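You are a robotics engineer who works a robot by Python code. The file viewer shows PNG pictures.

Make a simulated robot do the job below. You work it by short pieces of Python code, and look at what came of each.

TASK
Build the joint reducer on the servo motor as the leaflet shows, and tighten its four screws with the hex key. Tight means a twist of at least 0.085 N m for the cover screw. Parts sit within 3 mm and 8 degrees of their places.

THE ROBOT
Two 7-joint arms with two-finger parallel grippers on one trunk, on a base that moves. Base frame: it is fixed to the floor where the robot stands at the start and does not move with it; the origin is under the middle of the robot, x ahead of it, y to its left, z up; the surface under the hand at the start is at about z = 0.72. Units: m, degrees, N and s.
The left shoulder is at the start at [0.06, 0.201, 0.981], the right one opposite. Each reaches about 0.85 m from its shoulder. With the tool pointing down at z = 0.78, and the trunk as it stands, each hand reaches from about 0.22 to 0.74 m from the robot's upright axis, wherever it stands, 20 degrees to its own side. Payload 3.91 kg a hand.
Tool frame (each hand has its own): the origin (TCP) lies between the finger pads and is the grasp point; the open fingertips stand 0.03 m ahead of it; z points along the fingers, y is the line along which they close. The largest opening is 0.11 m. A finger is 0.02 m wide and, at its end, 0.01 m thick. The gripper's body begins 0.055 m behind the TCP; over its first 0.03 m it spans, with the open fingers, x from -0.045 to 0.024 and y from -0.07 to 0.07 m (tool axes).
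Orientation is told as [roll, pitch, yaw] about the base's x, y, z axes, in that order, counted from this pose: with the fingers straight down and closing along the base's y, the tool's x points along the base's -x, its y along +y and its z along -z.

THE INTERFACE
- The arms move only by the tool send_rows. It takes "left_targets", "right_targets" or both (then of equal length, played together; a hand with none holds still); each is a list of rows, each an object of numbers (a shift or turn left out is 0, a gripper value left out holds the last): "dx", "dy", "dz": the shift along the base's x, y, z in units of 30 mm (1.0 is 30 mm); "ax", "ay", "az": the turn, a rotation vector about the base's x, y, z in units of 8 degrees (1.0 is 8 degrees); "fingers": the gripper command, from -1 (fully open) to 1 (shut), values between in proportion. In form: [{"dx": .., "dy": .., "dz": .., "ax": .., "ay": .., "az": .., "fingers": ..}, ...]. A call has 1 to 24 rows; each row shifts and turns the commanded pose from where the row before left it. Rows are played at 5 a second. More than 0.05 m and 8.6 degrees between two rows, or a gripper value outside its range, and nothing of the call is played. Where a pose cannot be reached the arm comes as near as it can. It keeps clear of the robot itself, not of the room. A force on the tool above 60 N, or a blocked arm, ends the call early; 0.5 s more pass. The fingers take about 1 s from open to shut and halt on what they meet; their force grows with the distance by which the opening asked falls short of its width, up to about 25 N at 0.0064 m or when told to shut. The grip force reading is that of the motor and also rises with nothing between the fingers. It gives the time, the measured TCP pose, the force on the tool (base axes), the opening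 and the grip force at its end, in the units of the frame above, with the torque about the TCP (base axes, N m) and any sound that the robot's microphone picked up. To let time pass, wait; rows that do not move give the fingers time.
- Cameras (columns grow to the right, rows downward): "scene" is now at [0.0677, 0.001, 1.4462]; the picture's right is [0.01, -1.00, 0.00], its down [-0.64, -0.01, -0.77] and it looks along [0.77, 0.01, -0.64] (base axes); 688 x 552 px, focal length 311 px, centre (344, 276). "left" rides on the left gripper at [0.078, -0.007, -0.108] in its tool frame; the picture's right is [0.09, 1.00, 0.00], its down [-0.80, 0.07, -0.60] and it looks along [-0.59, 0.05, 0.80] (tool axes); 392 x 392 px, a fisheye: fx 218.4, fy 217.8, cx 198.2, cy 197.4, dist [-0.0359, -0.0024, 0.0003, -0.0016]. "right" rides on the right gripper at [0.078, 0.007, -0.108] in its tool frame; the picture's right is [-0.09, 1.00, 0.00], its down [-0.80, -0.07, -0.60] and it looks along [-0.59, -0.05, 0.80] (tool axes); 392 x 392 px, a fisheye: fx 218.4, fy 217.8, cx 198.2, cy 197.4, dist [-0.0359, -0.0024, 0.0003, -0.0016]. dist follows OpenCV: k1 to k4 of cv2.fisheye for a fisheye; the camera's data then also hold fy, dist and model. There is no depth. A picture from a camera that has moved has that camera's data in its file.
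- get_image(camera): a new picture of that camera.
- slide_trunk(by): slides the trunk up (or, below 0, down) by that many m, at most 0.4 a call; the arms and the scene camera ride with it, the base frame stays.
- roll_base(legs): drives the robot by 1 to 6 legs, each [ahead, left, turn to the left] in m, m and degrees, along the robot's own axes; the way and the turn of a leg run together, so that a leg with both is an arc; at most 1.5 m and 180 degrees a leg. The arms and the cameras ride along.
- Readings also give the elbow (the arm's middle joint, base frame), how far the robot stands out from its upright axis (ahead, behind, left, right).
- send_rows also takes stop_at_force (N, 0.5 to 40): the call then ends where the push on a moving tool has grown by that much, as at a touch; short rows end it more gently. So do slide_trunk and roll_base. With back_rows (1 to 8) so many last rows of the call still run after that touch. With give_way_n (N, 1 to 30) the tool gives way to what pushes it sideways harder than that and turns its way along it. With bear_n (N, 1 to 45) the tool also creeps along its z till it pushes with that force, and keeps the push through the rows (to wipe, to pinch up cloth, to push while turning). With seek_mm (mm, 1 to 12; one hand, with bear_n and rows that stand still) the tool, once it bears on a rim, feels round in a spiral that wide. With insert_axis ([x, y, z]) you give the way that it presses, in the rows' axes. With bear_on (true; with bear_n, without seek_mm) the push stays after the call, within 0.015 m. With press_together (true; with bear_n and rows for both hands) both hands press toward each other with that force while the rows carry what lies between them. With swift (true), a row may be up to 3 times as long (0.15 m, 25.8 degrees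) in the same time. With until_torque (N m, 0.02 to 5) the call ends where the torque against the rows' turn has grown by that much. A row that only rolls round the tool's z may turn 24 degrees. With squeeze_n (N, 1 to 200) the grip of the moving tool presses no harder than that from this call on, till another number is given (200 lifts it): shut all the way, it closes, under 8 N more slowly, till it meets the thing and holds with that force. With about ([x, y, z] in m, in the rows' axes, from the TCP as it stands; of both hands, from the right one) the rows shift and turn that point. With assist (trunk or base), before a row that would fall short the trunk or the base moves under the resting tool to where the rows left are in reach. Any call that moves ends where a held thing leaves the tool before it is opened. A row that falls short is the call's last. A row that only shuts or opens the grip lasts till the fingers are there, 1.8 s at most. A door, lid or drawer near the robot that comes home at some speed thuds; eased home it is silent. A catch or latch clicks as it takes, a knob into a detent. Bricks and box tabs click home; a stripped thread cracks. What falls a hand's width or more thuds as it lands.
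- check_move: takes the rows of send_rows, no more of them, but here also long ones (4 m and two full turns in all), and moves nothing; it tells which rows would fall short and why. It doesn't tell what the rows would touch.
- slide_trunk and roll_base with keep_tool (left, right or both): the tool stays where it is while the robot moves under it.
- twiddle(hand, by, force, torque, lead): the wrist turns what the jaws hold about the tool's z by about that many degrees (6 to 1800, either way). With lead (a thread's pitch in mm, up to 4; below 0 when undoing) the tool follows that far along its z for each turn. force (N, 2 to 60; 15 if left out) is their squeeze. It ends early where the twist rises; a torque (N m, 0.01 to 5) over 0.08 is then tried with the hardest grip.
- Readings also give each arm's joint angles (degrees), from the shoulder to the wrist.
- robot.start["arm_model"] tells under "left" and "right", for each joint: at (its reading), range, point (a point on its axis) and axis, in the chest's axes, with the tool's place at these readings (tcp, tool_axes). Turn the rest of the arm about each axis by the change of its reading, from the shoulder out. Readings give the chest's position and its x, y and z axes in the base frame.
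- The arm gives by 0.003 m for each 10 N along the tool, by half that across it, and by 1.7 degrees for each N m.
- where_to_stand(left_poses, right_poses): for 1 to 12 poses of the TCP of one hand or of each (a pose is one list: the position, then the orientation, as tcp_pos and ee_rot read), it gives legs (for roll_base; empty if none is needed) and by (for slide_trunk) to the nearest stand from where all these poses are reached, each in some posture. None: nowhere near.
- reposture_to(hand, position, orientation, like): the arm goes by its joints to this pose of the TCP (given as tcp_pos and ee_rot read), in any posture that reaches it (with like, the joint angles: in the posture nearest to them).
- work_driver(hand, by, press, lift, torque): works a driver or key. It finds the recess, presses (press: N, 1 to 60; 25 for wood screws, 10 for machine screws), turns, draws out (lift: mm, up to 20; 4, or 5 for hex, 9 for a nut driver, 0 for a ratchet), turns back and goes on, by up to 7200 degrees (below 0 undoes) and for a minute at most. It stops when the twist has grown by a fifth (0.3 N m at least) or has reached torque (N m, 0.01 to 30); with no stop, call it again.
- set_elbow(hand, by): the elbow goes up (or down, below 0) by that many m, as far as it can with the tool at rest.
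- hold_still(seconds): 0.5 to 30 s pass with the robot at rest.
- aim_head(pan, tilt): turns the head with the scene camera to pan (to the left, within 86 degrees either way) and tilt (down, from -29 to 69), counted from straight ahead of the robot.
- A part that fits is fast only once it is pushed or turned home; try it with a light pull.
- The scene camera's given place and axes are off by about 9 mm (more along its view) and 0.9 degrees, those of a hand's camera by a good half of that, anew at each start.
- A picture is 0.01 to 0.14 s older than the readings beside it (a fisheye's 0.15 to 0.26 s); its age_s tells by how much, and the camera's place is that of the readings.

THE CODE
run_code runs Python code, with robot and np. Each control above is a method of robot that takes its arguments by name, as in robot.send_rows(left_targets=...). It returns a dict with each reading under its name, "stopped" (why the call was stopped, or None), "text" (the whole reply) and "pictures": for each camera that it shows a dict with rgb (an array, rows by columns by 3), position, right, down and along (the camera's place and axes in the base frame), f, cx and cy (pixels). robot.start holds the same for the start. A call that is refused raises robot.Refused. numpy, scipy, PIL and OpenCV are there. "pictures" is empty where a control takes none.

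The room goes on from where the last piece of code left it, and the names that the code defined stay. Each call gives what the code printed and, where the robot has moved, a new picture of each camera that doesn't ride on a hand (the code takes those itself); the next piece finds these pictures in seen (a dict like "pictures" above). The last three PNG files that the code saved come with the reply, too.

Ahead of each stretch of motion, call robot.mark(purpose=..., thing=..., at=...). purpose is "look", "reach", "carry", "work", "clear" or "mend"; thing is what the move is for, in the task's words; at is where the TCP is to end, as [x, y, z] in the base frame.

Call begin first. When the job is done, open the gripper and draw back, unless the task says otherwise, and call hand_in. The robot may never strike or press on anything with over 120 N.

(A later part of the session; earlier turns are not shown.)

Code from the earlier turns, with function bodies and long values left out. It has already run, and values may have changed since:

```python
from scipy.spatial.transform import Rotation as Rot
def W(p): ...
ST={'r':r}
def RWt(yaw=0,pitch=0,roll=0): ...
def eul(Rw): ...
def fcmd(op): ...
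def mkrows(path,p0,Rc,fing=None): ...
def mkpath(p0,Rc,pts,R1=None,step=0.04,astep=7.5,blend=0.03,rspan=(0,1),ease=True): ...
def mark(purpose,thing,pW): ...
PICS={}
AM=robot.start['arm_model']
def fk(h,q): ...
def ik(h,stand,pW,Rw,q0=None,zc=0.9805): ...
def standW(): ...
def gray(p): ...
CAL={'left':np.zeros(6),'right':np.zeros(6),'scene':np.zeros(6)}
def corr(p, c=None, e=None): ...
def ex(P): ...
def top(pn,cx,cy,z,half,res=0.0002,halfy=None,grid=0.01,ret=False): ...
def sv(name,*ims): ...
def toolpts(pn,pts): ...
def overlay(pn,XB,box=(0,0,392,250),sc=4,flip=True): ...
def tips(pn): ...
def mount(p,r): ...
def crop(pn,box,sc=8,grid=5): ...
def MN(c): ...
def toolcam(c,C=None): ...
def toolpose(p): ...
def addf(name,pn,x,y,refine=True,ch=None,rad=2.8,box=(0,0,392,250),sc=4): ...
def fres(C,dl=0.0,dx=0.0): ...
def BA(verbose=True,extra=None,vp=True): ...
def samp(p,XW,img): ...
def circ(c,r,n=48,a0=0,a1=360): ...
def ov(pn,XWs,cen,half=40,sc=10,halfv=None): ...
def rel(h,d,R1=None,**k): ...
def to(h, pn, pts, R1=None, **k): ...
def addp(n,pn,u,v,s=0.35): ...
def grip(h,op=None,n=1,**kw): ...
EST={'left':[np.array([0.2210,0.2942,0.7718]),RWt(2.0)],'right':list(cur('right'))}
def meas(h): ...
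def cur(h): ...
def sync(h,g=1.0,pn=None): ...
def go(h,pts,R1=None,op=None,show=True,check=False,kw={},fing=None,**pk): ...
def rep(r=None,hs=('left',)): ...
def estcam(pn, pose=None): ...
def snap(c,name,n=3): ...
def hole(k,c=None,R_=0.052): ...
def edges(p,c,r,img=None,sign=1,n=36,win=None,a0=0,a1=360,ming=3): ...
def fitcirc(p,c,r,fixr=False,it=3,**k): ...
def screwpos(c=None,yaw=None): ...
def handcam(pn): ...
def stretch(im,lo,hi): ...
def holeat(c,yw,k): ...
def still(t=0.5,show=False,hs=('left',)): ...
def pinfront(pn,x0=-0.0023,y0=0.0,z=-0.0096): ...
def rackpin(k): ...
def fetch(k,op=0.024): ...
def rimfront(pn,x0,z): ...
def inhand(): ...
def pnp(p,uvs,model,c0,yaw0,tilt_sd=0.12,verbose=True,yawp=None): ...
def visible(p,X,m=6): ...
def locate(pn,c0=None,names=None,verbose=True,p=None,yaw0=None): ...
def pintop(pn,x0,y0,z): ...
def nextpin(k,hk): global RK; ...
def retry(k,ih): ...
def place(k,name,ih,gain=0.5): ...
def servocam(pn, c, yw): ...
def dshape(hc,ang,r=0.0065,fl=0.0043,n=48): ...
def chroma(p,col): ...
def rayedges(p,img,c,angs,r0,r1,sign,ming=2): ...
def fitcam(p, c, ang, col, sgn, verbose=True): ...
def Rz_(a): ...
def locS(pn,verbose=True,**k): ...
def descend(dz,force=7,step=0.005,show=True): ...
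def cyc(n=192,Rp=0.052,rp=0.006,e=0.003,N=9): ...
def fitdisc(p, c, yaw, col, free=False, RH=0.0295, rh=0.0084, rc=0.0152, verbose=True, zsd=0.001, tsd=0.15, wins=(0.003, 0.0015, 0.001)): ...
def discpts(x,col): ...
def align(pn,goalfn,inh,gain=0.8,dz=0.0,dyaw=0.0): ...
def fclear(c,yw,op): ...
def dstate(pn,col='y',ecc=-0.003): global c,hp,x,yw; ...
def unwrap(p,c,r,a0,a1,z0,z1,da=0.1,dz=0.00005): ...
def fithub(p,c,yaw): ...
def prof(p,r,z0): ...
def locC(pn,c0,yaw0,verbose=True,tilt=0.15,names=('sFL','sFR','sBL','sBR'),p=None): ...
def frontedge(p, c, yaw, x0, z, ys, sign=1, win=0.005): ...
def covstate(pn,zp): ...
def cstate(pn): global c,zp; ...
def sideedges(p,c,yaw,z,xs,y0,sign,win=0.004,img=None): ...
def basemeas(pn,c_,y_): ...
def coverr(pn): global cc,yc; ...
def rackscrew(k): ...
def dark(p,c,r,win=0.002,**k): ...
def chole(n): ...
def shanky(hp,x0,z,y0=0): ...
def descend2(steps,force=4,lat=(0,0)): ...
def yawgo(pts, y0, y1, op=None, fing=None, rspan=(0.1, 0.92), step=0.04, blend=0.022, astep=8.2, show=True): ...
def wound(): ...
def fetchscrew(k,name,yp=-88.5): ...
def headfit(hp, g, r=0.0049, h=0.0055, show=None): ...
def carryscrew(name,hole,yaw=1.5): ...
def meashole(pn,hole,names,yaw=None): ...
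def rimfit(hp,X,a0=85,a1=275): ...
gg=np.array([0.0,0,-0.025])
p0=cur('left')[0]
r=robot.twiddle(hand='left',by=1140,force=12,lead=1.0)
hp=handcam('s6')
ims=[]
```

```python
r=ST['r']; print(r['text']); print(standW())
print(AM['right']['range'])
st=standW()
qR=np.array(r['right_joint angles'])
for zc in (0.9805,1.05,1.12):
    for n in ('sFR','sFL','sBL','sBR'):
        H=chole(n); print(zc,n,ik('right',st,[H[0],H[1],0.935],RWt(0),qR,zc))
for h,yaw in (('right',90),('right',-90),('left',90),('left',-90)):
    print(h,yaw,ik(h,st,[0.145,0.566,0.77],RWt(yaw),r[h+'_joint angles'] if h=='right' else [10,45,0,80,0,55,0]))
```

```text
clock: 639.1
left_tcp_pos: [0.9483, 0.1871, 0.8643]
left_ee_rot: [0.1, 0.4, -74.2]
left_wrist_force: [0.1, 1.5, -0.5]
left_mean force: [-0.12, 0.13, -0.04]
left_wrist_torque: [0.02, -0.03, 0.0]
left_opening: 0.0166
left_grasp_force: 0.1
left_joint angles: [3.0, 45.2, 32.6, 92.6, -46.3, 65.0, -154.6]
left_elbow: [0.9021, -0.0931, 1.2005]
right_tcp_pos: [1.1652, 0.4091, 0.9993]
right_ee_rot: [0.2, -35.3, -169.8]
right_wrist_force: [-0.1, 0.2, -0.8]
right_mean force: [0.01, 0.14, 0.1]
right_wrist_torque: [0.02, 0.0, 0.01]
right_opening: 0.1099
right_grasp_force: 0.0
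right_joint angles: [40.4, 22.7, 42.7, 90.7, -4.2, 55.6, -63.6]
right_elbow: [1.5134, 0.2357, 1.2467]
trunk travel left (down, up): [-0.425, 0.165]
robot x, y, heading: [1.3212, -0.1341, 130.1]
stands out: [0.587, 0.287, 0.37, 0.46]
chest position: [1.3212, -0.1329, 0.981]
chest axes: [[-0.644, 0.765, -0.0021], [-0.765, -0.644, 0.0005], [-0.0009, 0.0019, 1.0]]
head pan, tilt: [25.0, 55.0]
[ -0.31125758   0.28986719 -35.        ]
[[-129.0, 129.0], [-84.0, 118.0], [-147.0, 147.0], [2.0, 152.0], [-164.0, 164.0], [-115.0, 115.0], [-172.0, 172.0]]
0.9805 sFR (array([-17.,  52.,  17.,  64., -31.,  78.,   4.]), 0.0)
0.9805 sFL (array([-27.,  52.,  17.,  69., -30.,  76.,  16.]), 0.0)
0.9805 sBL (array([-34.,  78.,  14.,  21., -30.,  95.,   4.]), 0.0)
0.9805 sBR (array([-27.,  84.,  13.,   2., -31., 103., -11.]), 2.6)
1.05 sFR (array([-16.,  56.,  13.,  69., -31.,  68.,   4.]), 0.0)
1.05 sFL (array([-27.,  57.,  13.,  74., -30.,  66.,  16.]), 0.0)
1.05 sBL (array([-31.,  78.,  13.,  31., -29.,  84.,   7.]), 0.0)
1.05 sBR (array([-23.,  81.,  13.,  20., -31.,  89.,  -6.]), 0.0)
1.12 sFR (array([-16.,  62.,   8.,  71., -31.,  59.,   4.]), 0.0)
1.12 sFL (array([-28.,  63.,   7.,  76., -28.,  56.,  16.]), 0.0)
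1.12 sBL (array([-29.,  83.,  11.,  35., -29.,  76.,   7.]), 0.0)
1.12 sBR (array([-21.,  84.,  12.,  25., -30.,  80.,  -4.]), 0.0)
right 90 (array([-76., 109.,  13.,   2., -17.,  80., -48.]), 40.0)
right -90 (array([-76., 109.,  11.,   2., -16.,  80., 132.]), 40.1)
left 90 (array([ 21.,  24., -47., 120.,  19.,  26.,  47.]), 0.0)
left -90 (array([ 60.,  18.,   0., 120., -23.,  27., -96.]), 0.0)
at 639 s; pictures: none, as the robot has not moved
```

```python
def Rx_(a): return Rot.from_euler('x',a,degrees=True).as_matrix()
def Ry_(a): return Rot.from_euler('y',a,degrees=True).as_matrix()
for hd in (-15,-10,-5):
    st2=np.array([st[0],st[1],hd]); print('heading',hd)
    for n in ('sFR','sFL','sBL','sBR'):
        H=chole(n); print('  ',n,ik('right',st2,[H[0],H[1],0.925],RWt(0),qR))
    print('   key',ik('left',st2,[0.145,0.566,0.77],RWt(90),[10,45,0,80,0,55,60]))
st2=np.array([st[0],st[1],-10])
for P in ([0.14,0.22,0.92],[0.2,0.22,0.92],[0.2,0.25,0.88]):
  for psi in (-10,0):
    for th in (30,45,60):
        Ra=Rz_(psi)@Rx_(-th); RL=Ra@RWt(90); RR=Ra@Rx_(90)@RWt(0)
        pR=np.array(P); pL=pR+Ra@np.array([0,0.05,0.027])
        print(P,psi,th,ik('left',st2,pL,RL,[10,45,0,80,0,55,90]),ik('right',st2,pR,RR,[0,45,10,80,0,55,0]))
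```

```text
heading -15
   sFR (array([  5.,  34.,  18.,  85., -32.,  70.,   9.]), 0.0)
   sFL (array([ -7.,  36.,  18.,  89., -31.,  68.,  23.]), 0.0)
   sBL (array([-13.,  53.,  12.,  59., -29.,  78.,  15.]), 0.0)
   sBR (array([ -3.,  52.,  13.,  54., -30.,  81.,   3.]), 0.0)
   key (array([  7.,  31., -28., 113.,  -7.,  30.,  81.]), 0.0)
heading -10
   sFR (array([ 12.,  30.,  19.,  89., -32.,  68.,   9.]), 0.0)
   sFL (array([ -1.,  32.,  19.,  93., -32.,  67.,  24.]), 0.0)
   sBL (array([ -8.,  48.,  12.,  65., -29.,  76.,  16.]), 0.0)
   sBR (array([  3.,  47.,  13.,  60., -30.,  78.,   4.]), 0.0)
   key (array([  2.,  34., -26., 110.,  -8.,  31.,  83.]), 0.0)
heading -5
   sFR (array([ 19.,  25.,  20.,  93., -31.,  67.,   8.]), 0.0)
   sFL (array([  5.,  28.,  21.,  97., -32.,  66.,  25.]), 0.0)
   sBL (array([ -2.,  43.,  13.,  70., -30.,  74.,  17.]), 0.0)
   sBR (array([  9.,  42.,  13.,  65., -30.,  76.,   4.]), 0.0)
   key (array([ -2.,  37., -25., 107.,  -8.,  33.,  85.]), 0.0)
[0.14, 0.22, 0.92] -10 30 (array([ -2.,  29.,  10., 101.,   6.,  49.,  97.]), 0.0) (array([ 20.,  43.,  36., 104.,  27.,  37., -14.]), 0.0)
[0.14, 0.22, 0.92] -10 45 (array([ 13.,  33.,  20., 103.,  20.,  45.,  80.]), 0.0) (array([  4.,  36.,  22., 101.,  18.,  40.,   1.]), 0.0)
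[0.14, 0.22, 0.92] -10 60 (array([ 27.,  42.,  31., 104.,  29.,  44.,  66.]), 0.0) (array([-11.,  35.,  11.,  98.,   4.,  45.,  18.]), 0.0)
[0.14, 0.22, 0.92] 0 30 (array([ -5.,  26.,   8., 106.,   7.,  41., 106.]), 0.0) (array([ 16.,  45.,  32.,  97.,  24.,  49., -16.]), 0.0)
[0.14, 0.22, 0.92] 0 45 (array([ 14.,  29.,  21., 111.,  24.,  35.,  83.]), 0.0) (array([ 4., 40., 23., 96., 15., 49., -4.]), 0.0)
[0.14, 0.22, 0.92] 0 60 (array([ 36.,  41.,  41., 113.,  29.,  30.,  69.]), 0.0) (array([-9., 37., 14., 93.,  3., 52.,  9.]), 0.0)
[0.2, 0.22, 0.92] -10 30 (array([-1., 37.,  9., 87.,  5., 55., 96.]), 0.0) (array([ 14.,  49.,  32.,  90.,  24.,  43., -10.]), 0.0)
[0.2, 0.22, 0.92] -10 45 (array([11., 40., 18., 89., 17., 52., 82.]), 0.0) (array([ 1., 44., 20., 87., 15., 46.,  4.]), 0.0)
[0.2, 0.22, 0.92] -10 60 (array([23., 47., 28., 90., 26., 52., 70.]), 0.0) (array([-12.,  43.,  10.,  83.,   3.,  51.,  17.]), 0.0)
[0.2, 0.22, 0.92] 0 30 (array([ -3.,  33.,   7.,  94.,   7.,  47., 104.]), 0.0) (array([ 11.,  52.,  30.,  82.,  21.,  56., -12.]), 0.0)
[0.2, 0.22, 0.92] 0 45 (array([12., 36., 18., 98., 21., 41., 86.]), 0.0) (array([ 1., 47., 21., 81., 12., 56., -2.]), 0.0)
[0.2, 0.22, 0.92] 0 60 (array([ 28.,  44.,  33., 100.,  29.,  38.,  71.]), 0.0) (array([-10.,  46.,  13.,  78.,   2.,  58.,   9.]), 0.0)
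[0.2, 0.25, 0.88] -10 30 (array([ 4., 38.,  9., 90.,  6., 51., 90.]), 0.0) (array([ 14.,  56.,  34.,  91.,  21.,  36., -10.]), 0.0)
[0.2, 0.25, 0.88] -10 45 (array([17., 43., 18., 91., 16., 50., 76.]), 0.0) (array([-0., 49., 21., 88., 14., 39.,  3.]), 0.0)
[0.2, 0.25, 0.88] -10 60 (array([28., 51., 27., 90., 24., 52., 65.]), 0.0) (array([-14.,  48.,   9.,  84.,   4.,  45.,  18.]), 0.0)
[0.2, 0.25, 0.88] 0 30 (array([ 2., 35.,  7., 97.,  8., 43., 97.]), 0.0) (array([ 11.,  58.,  31.,  83.,  19.,  49., -13.]), 0.0)
[0.2, 0.25, 0.88] 0 45 (array([19., 39., 20., 99., 20., 39., 80.]), 0.0) (array([-0., 53., 22., 82., 11., 49., -2.]), 0.0)
[0.2, 0.25, 0.88] 0 60 (array([ 34.,  48.,  33., 100.,  27.,  38.,  66.]), 0.0) (array([-12.,  50.,  12.,  80.,   2.,  52.,  10.]), 0.0)
at 639 s; pictures: none, as the robot has not moved
```

```python
p0=cur('left')[0]; y0=wound(); print(y0)
KG=np.array([0.144,0.566]); pre=st[:2]+(Rz_(-25)@np.array([*(KG-st[:2]),0]))[:2]; print(pre)
mark('clear','screw 4',p0+[0,0,0.04]); mark('reach','hex key',[*KG,0.765])
yawgo([[p0[0],p0[1],0.915],[0.17,0.19,0.905],[*pre,0.815]],y0,65.7,op=0.024,rspan=(0.06,0.98))
r=robot.roll_base(legs=[[0,0,25]]); ST['r']=r; rep(r,('left','right'))
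r=robot.aim_head(pan=0,tilt=52); ST['r']=r
still(); sync('left'); sync('right'); snap('left','k3',4); snap('right','r3',4); print(standW())
sv('a.png',overlay('k3',None,box=(0,0,392,392),sc=2),overlay('r3',None,box=(0,0,392,392),sc=2))
```

```text
-239.29999999999998
[0.21804468 0.34772834]
t=648.6 left [218.1 348.6 815.6] [ 0.1  0.  65.6] F [ 0.7 -0.6 -0.2] T [ 0.04 -0.05 -0.02] open 0.0237 g 0.1
   meas-cmd [0.1 0.8 0.6] j7 80.8
t=650.4 left [142.7 569.1 816.2] [ 0.   0.1 91. ] F [ 1.  -0.3 -0.6] T [ 0.02  0.01 -0.01] open 0.0237 g 0.0
t=650.4 right [159.8 -24.9 998. ] [  0.1 -35.2  50.4] F [ 0.5 -0.3 -0.3] T [ 0.02 -0.    0.  ] open 0.1099 g 0.1
[-0.30956247  0.29166345 -9.7       ]
at 652 s; pictures: scene, a.png
```

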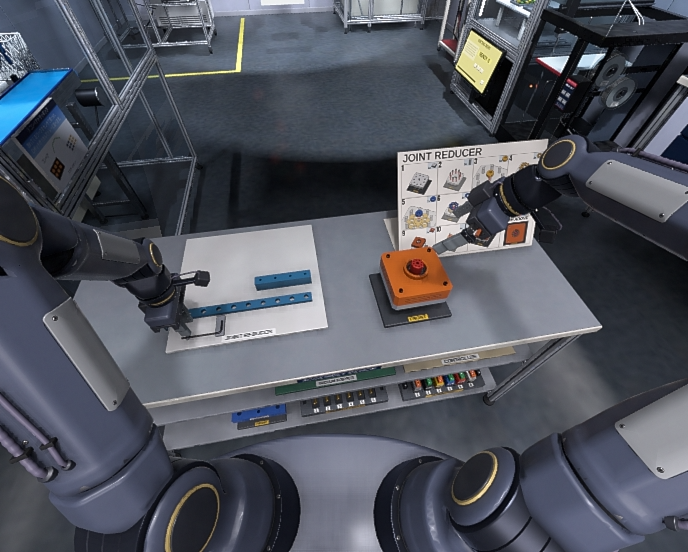

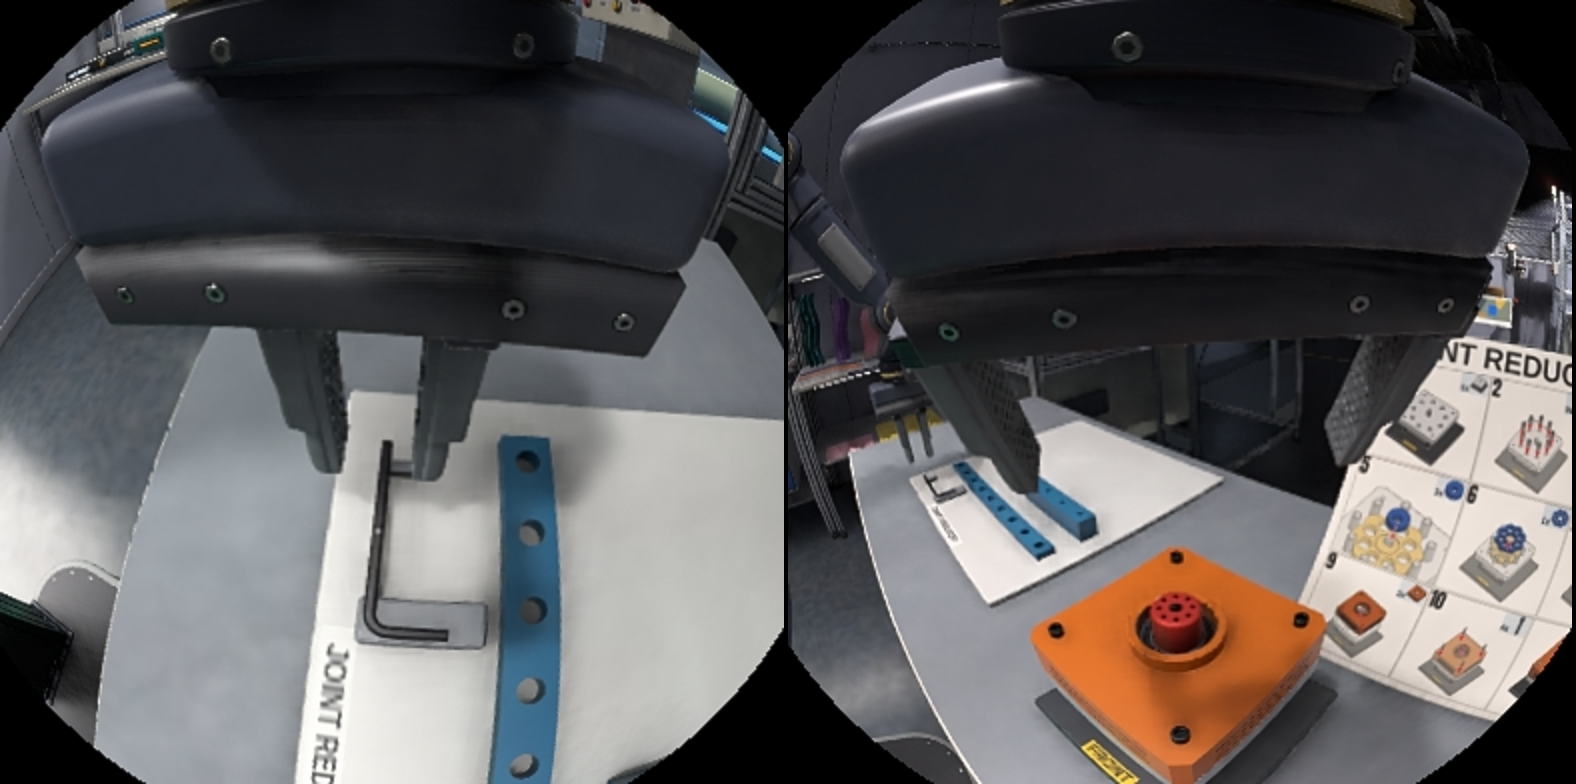

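```python
sync('left',0.5,'k3'); PICS['k3']['est']=cur('left')
ims=[]
for pn in ('k3','k0','f6','f9'):
    p=estcam(pn); ims.append(top(p,0.18,0.55,0.738,0.055,0.00022,halfy=0.07))
sv('a.png',np.vstack([np.hstack(ims[:2]),np.hstack(ims[2:])]))
sv('b.png',ov(estcam('k3'),[],[0.15,0.54,0.74],half=50,sc=8,halfv=65))
```

```text
at 652 s; pictures: a.png, b.png
```

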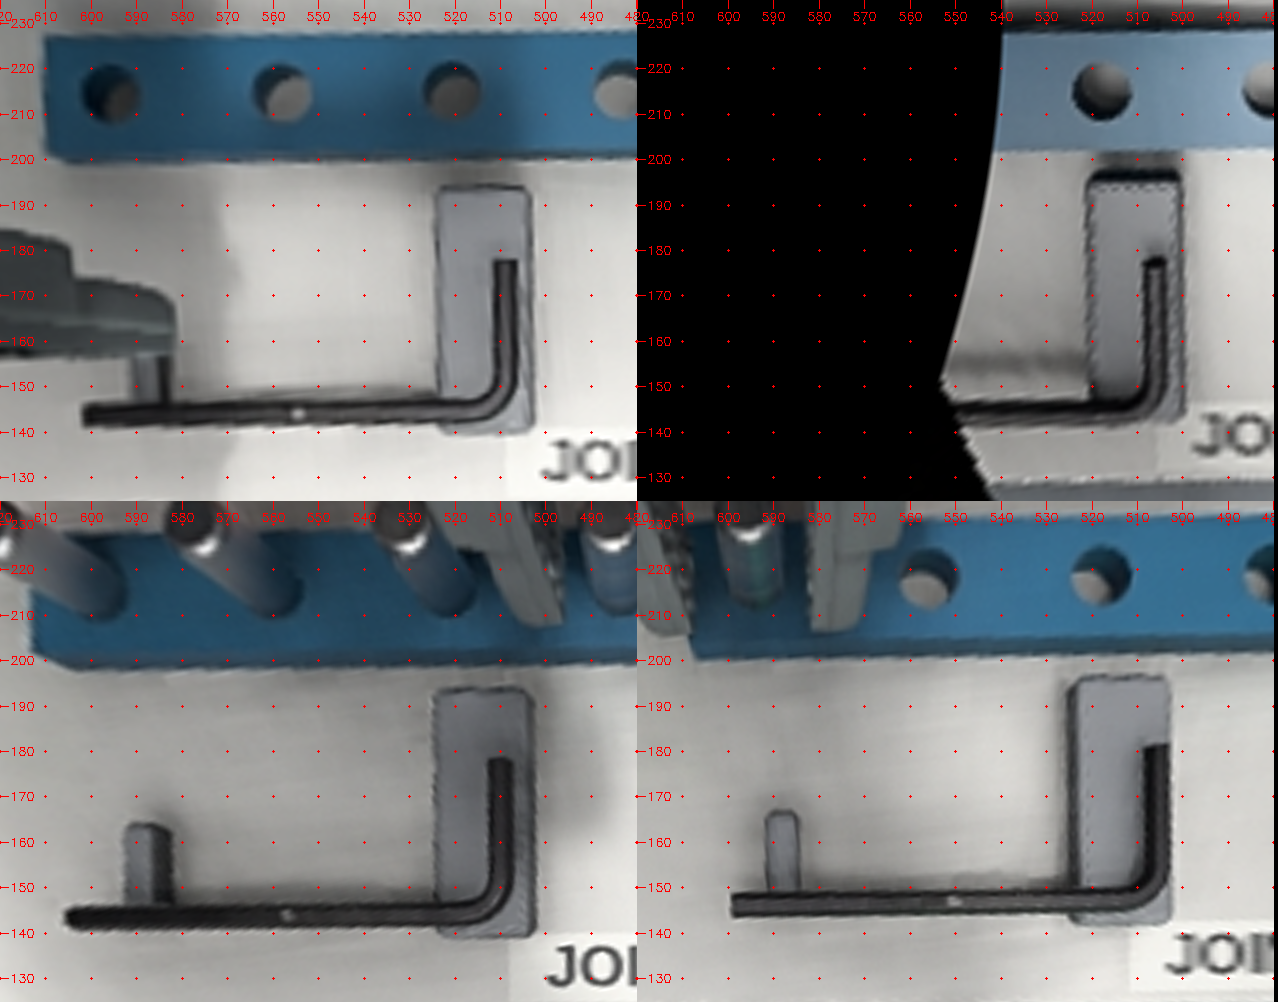

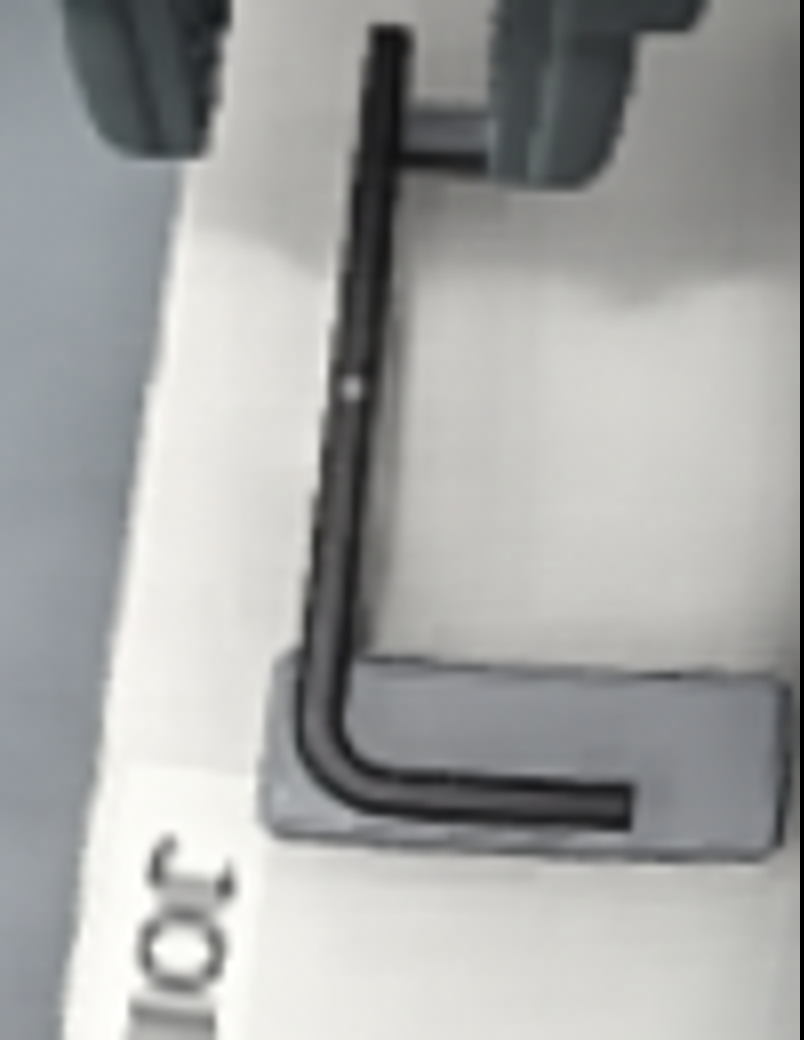

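```python
def barfit(hp,A,Bp,nrm,n=12,w=0.006,img=None):
    # centre of a dark bar along A..Bp, searched along nrm
    img=gray(hp) if img is None else img; out=[]
    ts=np.linspace(-w,w,121)
    for s_ in np.linspace(0,1,n):
        c_=np.array(A)*(1-s_)+np.array(Bp)*s_; I=samp(hp,c_+ts[:,None]*np.array(nrm),img); G=np.gradient(I)
        a=G[:60].argmin(); b=60+G[60:].argmax(); out.append((s_,(ts[a]+ts[b])/2,ts[b]-ts[a]))
    return np.array(out)
hp=handcam('k3'); zk=0.7383-cur('left')[0][2]; print(cur('left')[0],eul(cur('left')[1]),zk)
o=barfit(hp,[-0.04,-0.001,zk],[0.03,-0.001,zk],[0,1,0]); print((o*[1,1000,1000]).round(2).T)
o2=barfit(hp,[-0.060,-0.012,zk],[-0.060,-0.032,zk],[1,0,0],n=6,w=0.005); print((o2*[1,1000,1000]).round(2).T)
sv('a.png',top(hp,-0.012,-0.012,zk,0.06,0.00015,halfy=0.035))
```

```text
[0.14361436 0.56843346 0.81510331] [5.37577596e-02 3.51492765e-02 9.09798096e+01] -0.07680330638299249
[[ 0.    0.09  0.18  0.27  0.36  0.45  0.55  0.64  0.73  0.82  0.91  1.  ]
 [-0.2   0.65  0.65  0.8   0.4   0.7   0.4   0.3   0.35  0.25  0.55  0.05]
 [ 7.6   5.3   5.5   5.6   6.    6.    6.    5.    5.7   5.1   5.3   5.5 ]]
[[ 0.    0.2   0.4   0.6   0.8   1.  ]
 [ 0.12  0.17  0.08  0.25 -0.08 -0.04]
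 [ 5.92  5.5   5.67  5.5   5.33  5.58]]
at 652 s; pictures: a.png
```

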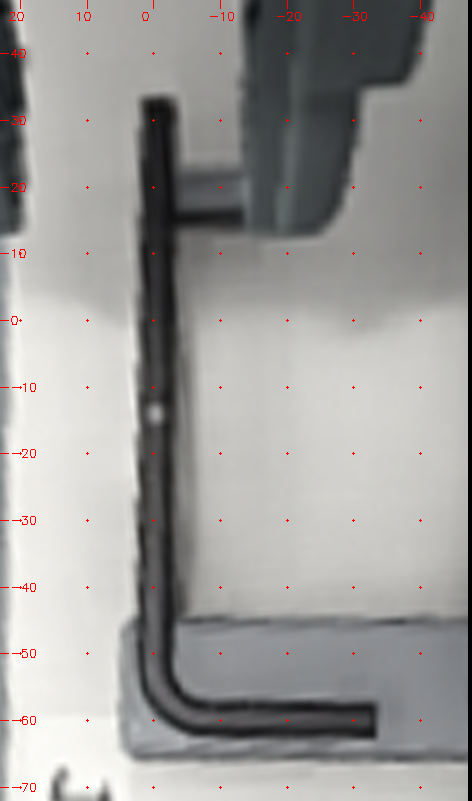

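```python
pos,Rt=cur('left'); KPICK=pos+Rz_(91)@np.array([0,-0.0005,0]); KPICK[2]=0.7618
mark('reach','hex key',KPICK)
go('left',KPICK,Rz_(-0.3)@Rt,step=0.02)
still(); snap('left','k4',3); PICS['k4']['est']=cur('left'); hp=handcam('k4')
print(ST['r']['left_wrist_force'])
sv('a.png',top(hp,-0.012,-0.012,-0.0235,0.06,0.00015,halfy=0.035),overlay('k4',None,box=(0,0,392,392),sc=2))
```

```text
t=654.3 left [143.7 569.2 762. ] [ 0.1  0.  90.9] F [ 0.4  1.2 -0.4] T [ 0.01 -0.02 -0.01] open 0.0237 g 0.1
   meas-cmd [-0.4  0.8  0.2]
[-0.3, -0.6, 0.3]
at 655 s; pictures: scene, a.png
```

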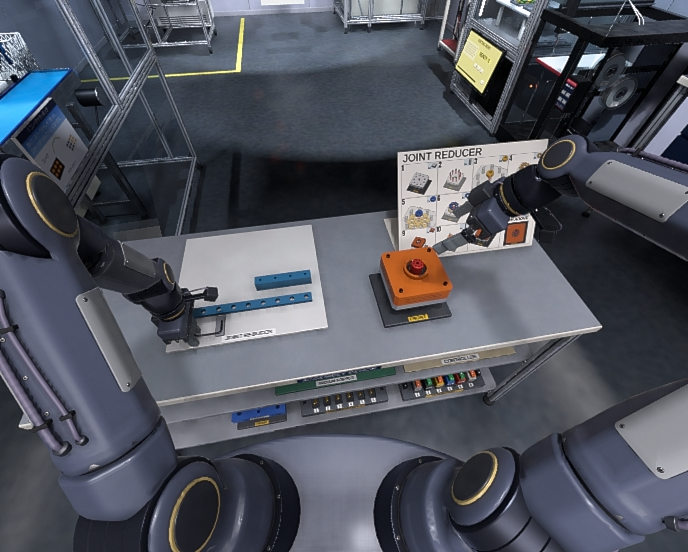

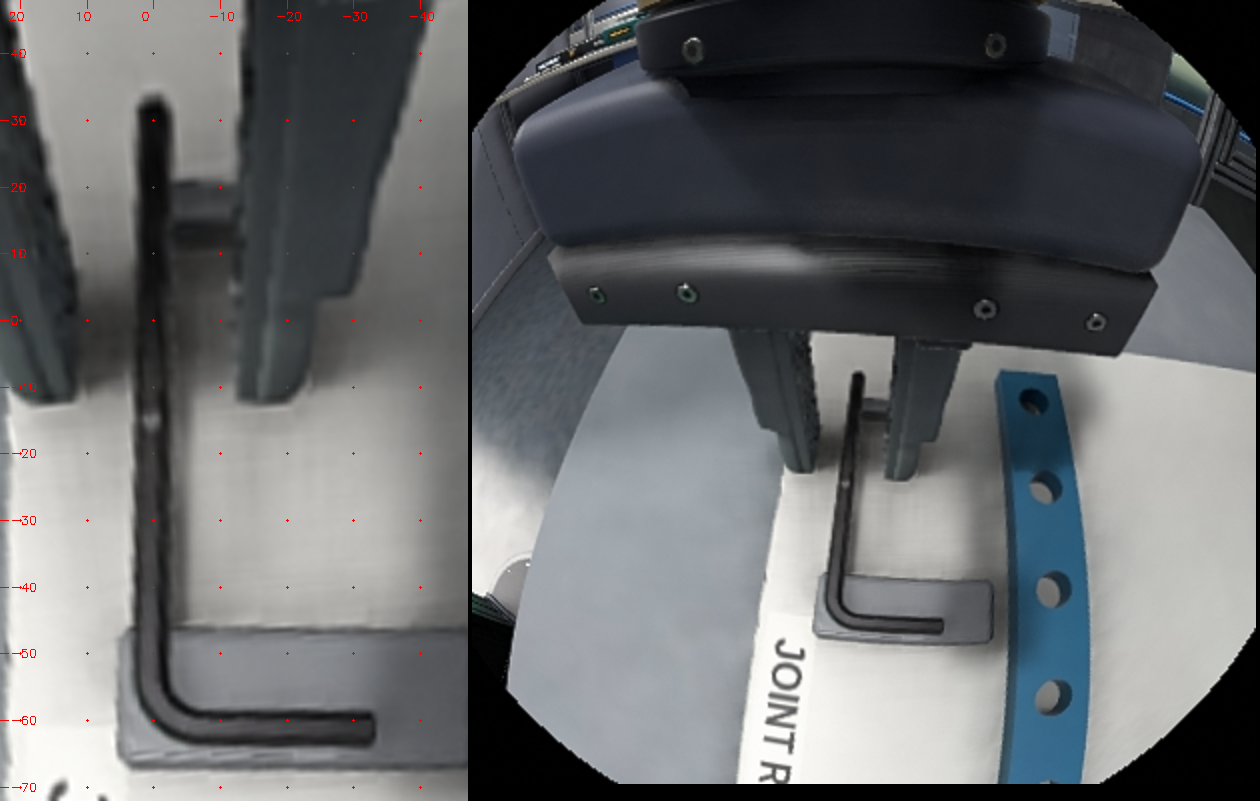

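```python
KPICK=cur('left')[0].copy(); RPICK=cur('left')[1].copy()
r=grip('left'); still(); snap('left','k5',3); hp=handcam('k5')
sv('a.png',top(handcam('k4'),-0.012,-0.012,-0.0235,0.06,0.00015,halfy=0.035),top(hp,-0.012,-0.012,-0.0235,0.06,0.00015,halfy=0.035))
```

```text
t=655.5 left [144.3 569.  762.3] [ 0.1  0.  90.4] F [-0.7 -0.6  0. ] T [ 0.01 -0.03  0.01] open 0.0047 g 24.9
at 656 s; pictures: scene, a.png
```

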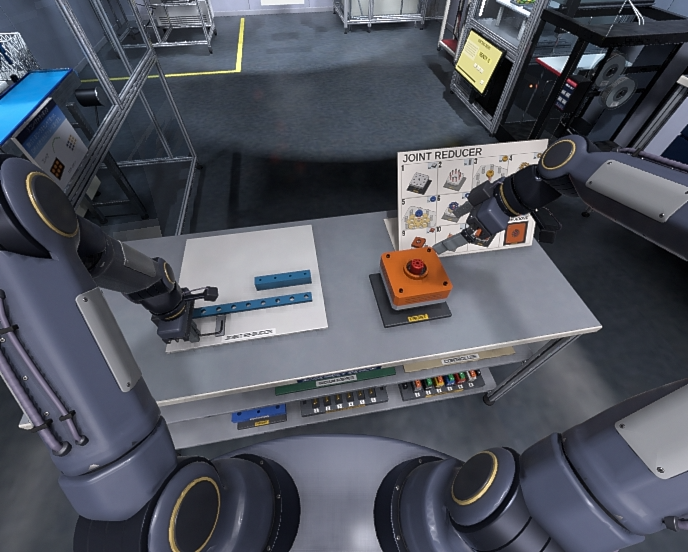

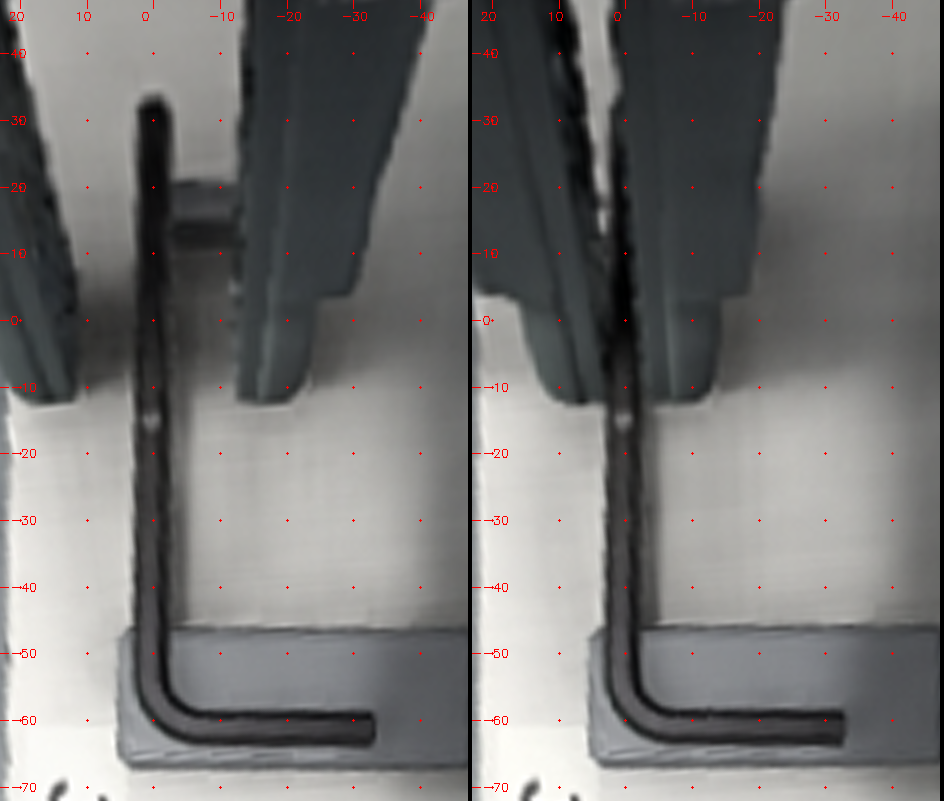

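```python
def go2(ptsL,RL,ptsR,RR,opL=None,opR=None,pkL={},pkR={},check=False,lateR=0,lateL=0,kw={}):
    pl,Rl=cur('left'); pr,Rr=cur('right')
    A=[(pl,Rl)]*lateL+mkpath(pl,Rl,ptsL,RL,**pkL); Bq=[(pr,Rr)]*lateR+mkpath(pr,Rr,ptsR,RR,**pkR)
    n=max(len(A),len(Bq)); A+= [A[-1]]*(n-len(A)); Bq+=[Bq[-1]]*(n-len(Bq))
    ra=mkrows(A,pl,Rl,None if opL is None else fcmd(opL)); rb=mkrows(Bq,pr,Rr,None if opR is None else fcmd(opR))
    if check:
        c=robot.check_move(left_targets=ra[:24],right_targets=rb[:24]); print(n,c['text']); return
    for i in range(0,n,24):
        r=robot.send_rows(left_targets=ra[i:i+24],right_targets=rb[i:i+24],**kw); ST['r']=r
        if r['stopped']: break
    for h,Pp in (('left',A),('right',Bq)):
        EST[h]=[Pp[-1][0].copy(),Pp[-1][1].copy()]; e=meas(h)[0]-EST[h][0]; print(h,'meas-cmd',(e*1000).round(1))
        if r['stopped'] or np.linalg.norm(e)>0.0035: sync(h)
    rep(r,('left','right')); return r
Ra=Rz_(-10)@Rx_(-45); RLh=Ra@RWt(90); RRh=Ra@Rx_(90)@RWt(0)
pRh=np.array([0.165,0.25,0.92]); pLh=pRh+Ra@np.array([0,0.055,0.0235]); zR=RRh[:,2]
print(pLh,zR,cur('right')[0],eul(cur('right')[1]))
ptsL=[[KPICK[0],KPICK[1],0.83],[0.16,0.43,0.89],pLh]
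go2(ptsL,RLh,[pRh-0.05*zR],RRh,opR=0.026,pkL=dict(step=0.032,rspan=(0.2,0.95)),pkR=dict(step=0.022),check=True)
go2(ptsL,RLh,[pRh-0.05*zR,pRh],RRh,opR=0.026,pkL=dict(step=0.032,rspan=(0.2,0.95)),pkR=dict(step=0.02,rspan=(0,0.8)),check=True)
```

```text
[0.17463884 0.30466459 0.89772614] [ 0.1227878   0.69636424 -0.70710678] [ 0.15957707 -0.02515817  0.998     ] [  0.1 -35.3  50.3]
13 every row is in reach
17 every row is in reach
at 656 s; pictures: scene
```

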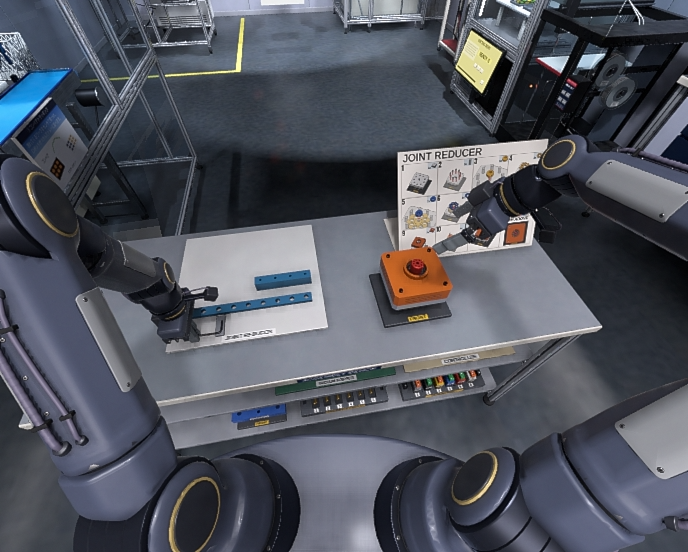

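```python
mark('carry','hex key',pLh)
go2(ptsL,RLh,[pRh-0.05*zR],RRh,opR=0.026,pkL=dict(step=0.032,rspan=(0.2,0.95)),pkR=dict(step=0.022),lateR=3)
still(); snap('left','h1',4); snap('right','g1',4); snap('scene','sh1',4)
sv('a.png',overlay('h1',None,box=(0,0,392,392),sc=2),overlay('g1',None,box=(0,0,392,392),sc=2))
hp=handcam('h1'); sv('b.png',top(hp,-0.03,-0.005,-0.0235,0.07,0.00015,halfy=0.04))
```

```text
left meas-cmd [-0.  -0.6 -0.8]
right meas-cmd [-0.8  0.6 -0.4]
t=659.6 left [174.6 304.1 896.9] [ 0.2 45.1 80.1] F [ 0.1 -0.7 -0.3] T [-0.    0.01  0.01] open 0.0047 g 24.8
t=659.6 right [158.1 215.8 955. ] [ 44.9   0.2 -10. ] F [-0.8  1.3  0.8] T [-0.01 -0.01  0.01] open 0.0258 g 0.1
at 660 s; pictures: scene, a.png, b.png
```

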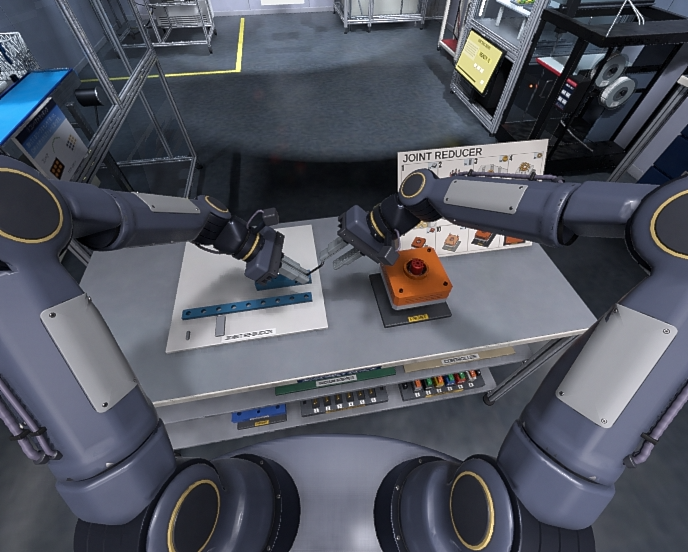

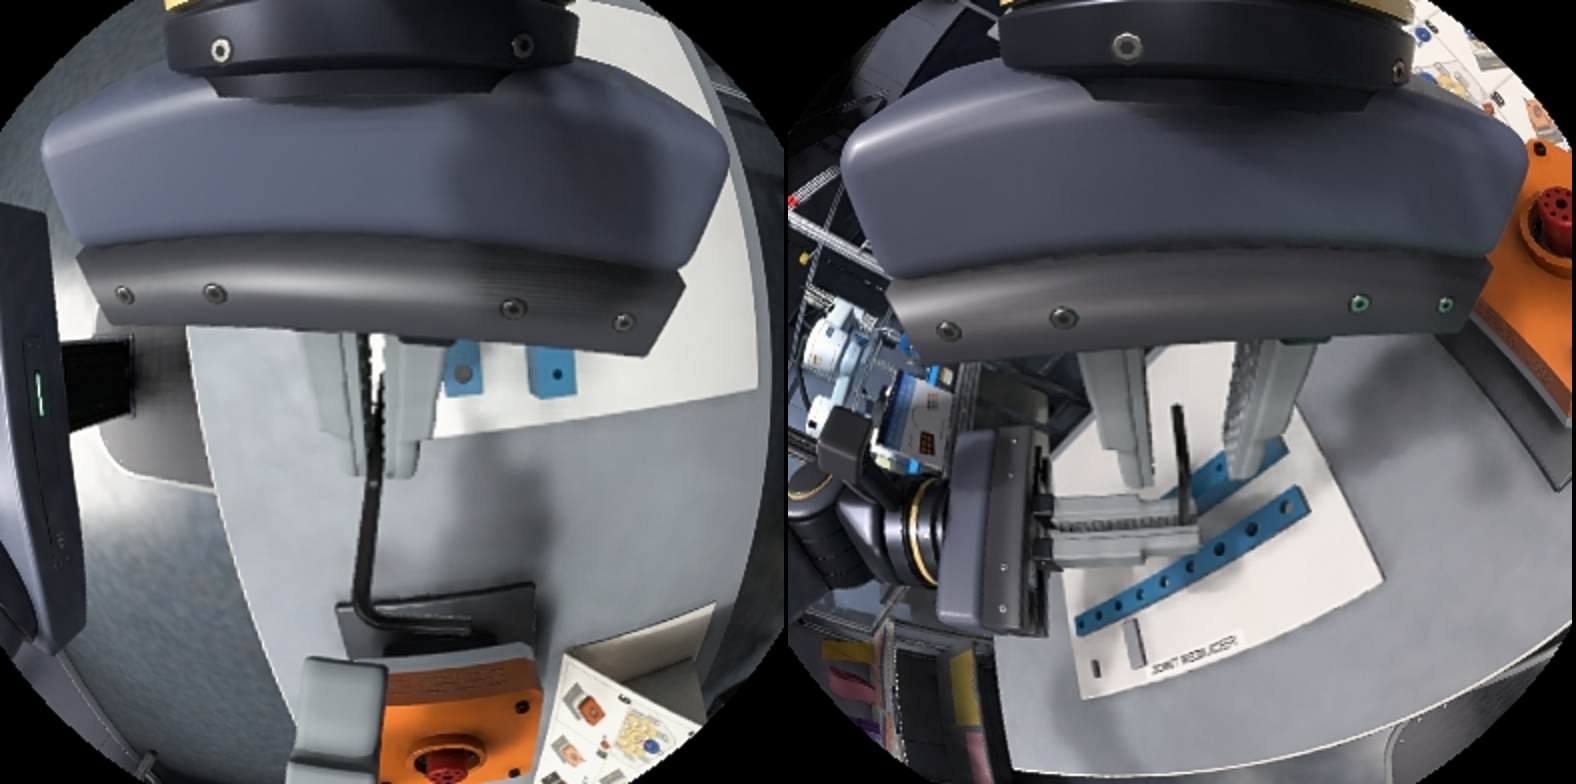

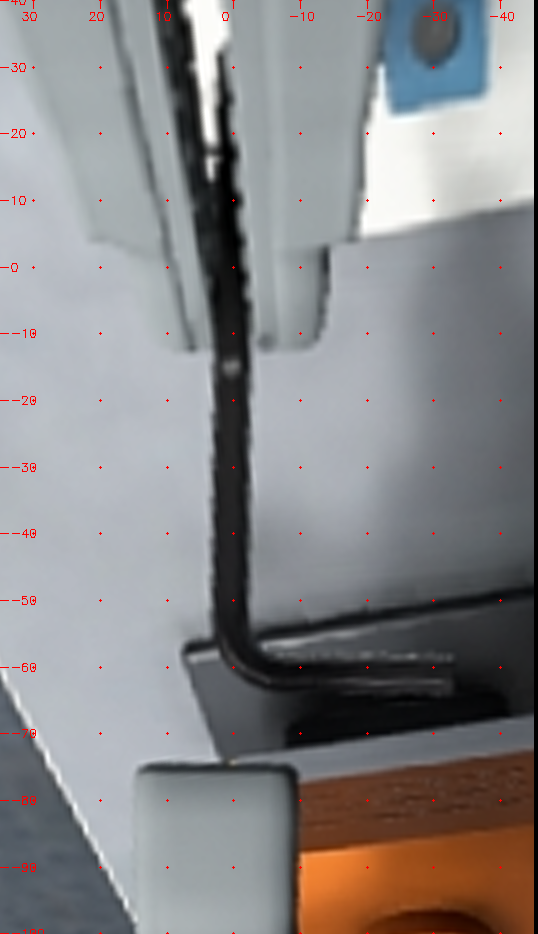

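```python
print(CAL)
hp=handcam('h1')
sv('a.png',top(hp,-0.085,0.0,-0.0005,0.035,0.0001,halfy=0.025),top(hp,-0.085,0.0,-0.0105,0.035,0.0001,halfy=0.025))
sv('b.png',ov(handcam('g1'),[[np.array([0,0,z]) for z in np.arange(-0.04,-0.14,-0.005)],[np.array([x,0,-0.044]) for x in np.arange(0,0.034,0.004)]],[0,0,-0.04],half=60,sc=8))
```

```text
{'left': array([-2.32107329,  1.19046387,  0.5649362 , -0.70723068, -0.27072472,
        0.02046227]), 'right': array([ 6.87993365,  3.20604925,  0.50064842, -0.74149099, -0.39764034,
        0.11635014]), 'scene': array([ 1.32572242e-13,  3.82863335e-14,  6.64147865e-14, -4.07561781e-15,
       -8.55339306e-16,  1.96945329e-15])}
at 660 s; pictures: a.png, b.png
```

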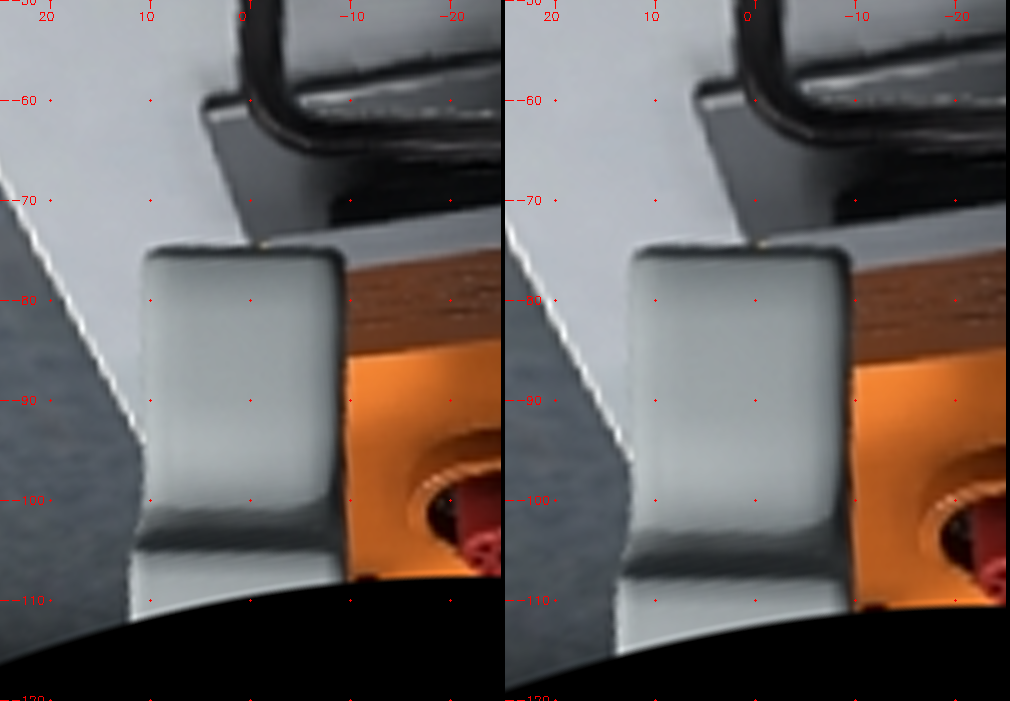

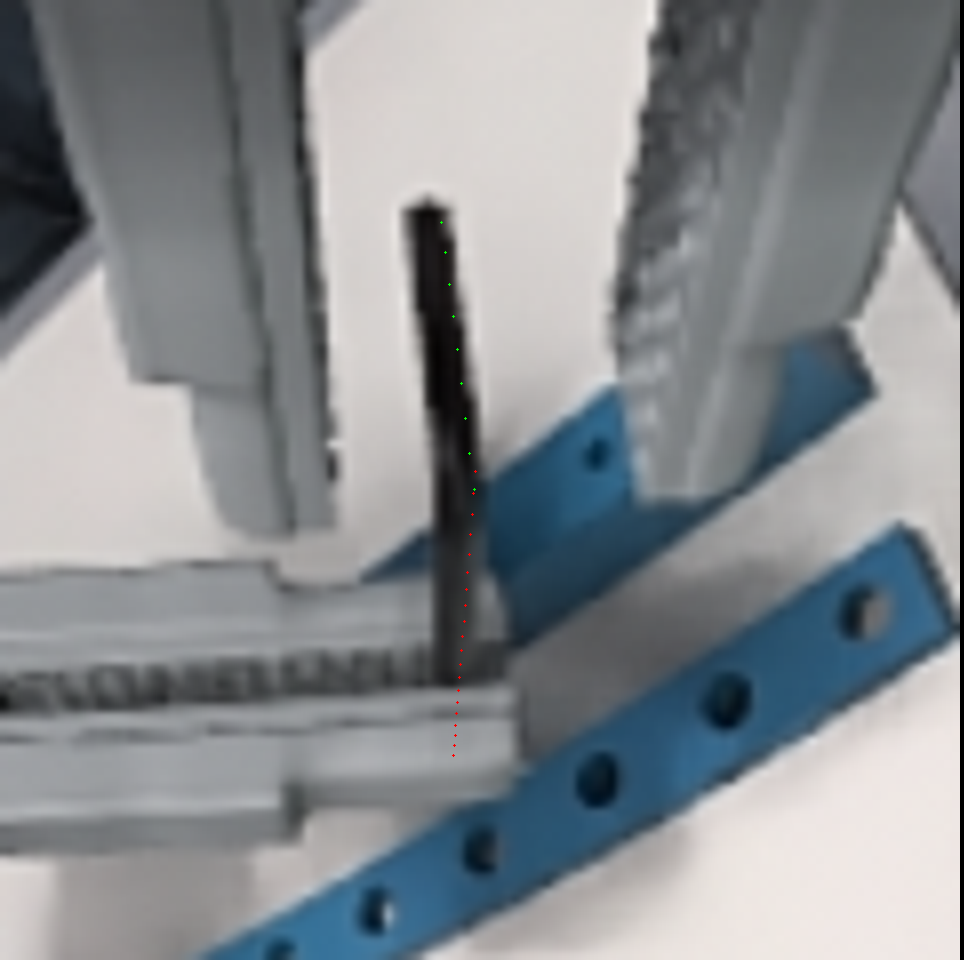

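```python
def flipuv(x,y,sc=2): return (391-(x/sc-0.25), 391-(y/sc-0.25))
Lf=[flipuv(*q) for q in [(124,295),(215,293),(513,309),(624,322)]]
Rf=[flipuv(q[0]-788,q[1]) for q in [(948,330),(1063,317),(1359,303),(1444,304)]]
ims=[]
for pn,F in (('h1',Lf),('g1',Rf)):
    ims.append(np.hstack([crop(pn,(int(u)-10,int(v)-10,int(u)+11,int(v)+11),sc=14,grid=5) for u,v in F]))
sv('a.png',np.vstack(ims)); print(Lf,Rf)
sv('b.png',crop('k4',(165,140,250,200),sc=8),crop('g1',(135,135,240,195),sc=8))
```

```text
[(329.25, 243.75), (283.75, 244.75), (134.75, 236.75), (79.25, 230.25)] [(311.25, 226.25), (253.75, 232.75), (105.75, 239.75), (63.25, 239.25)]
at 660 s; pictures: a.png, b.png
```

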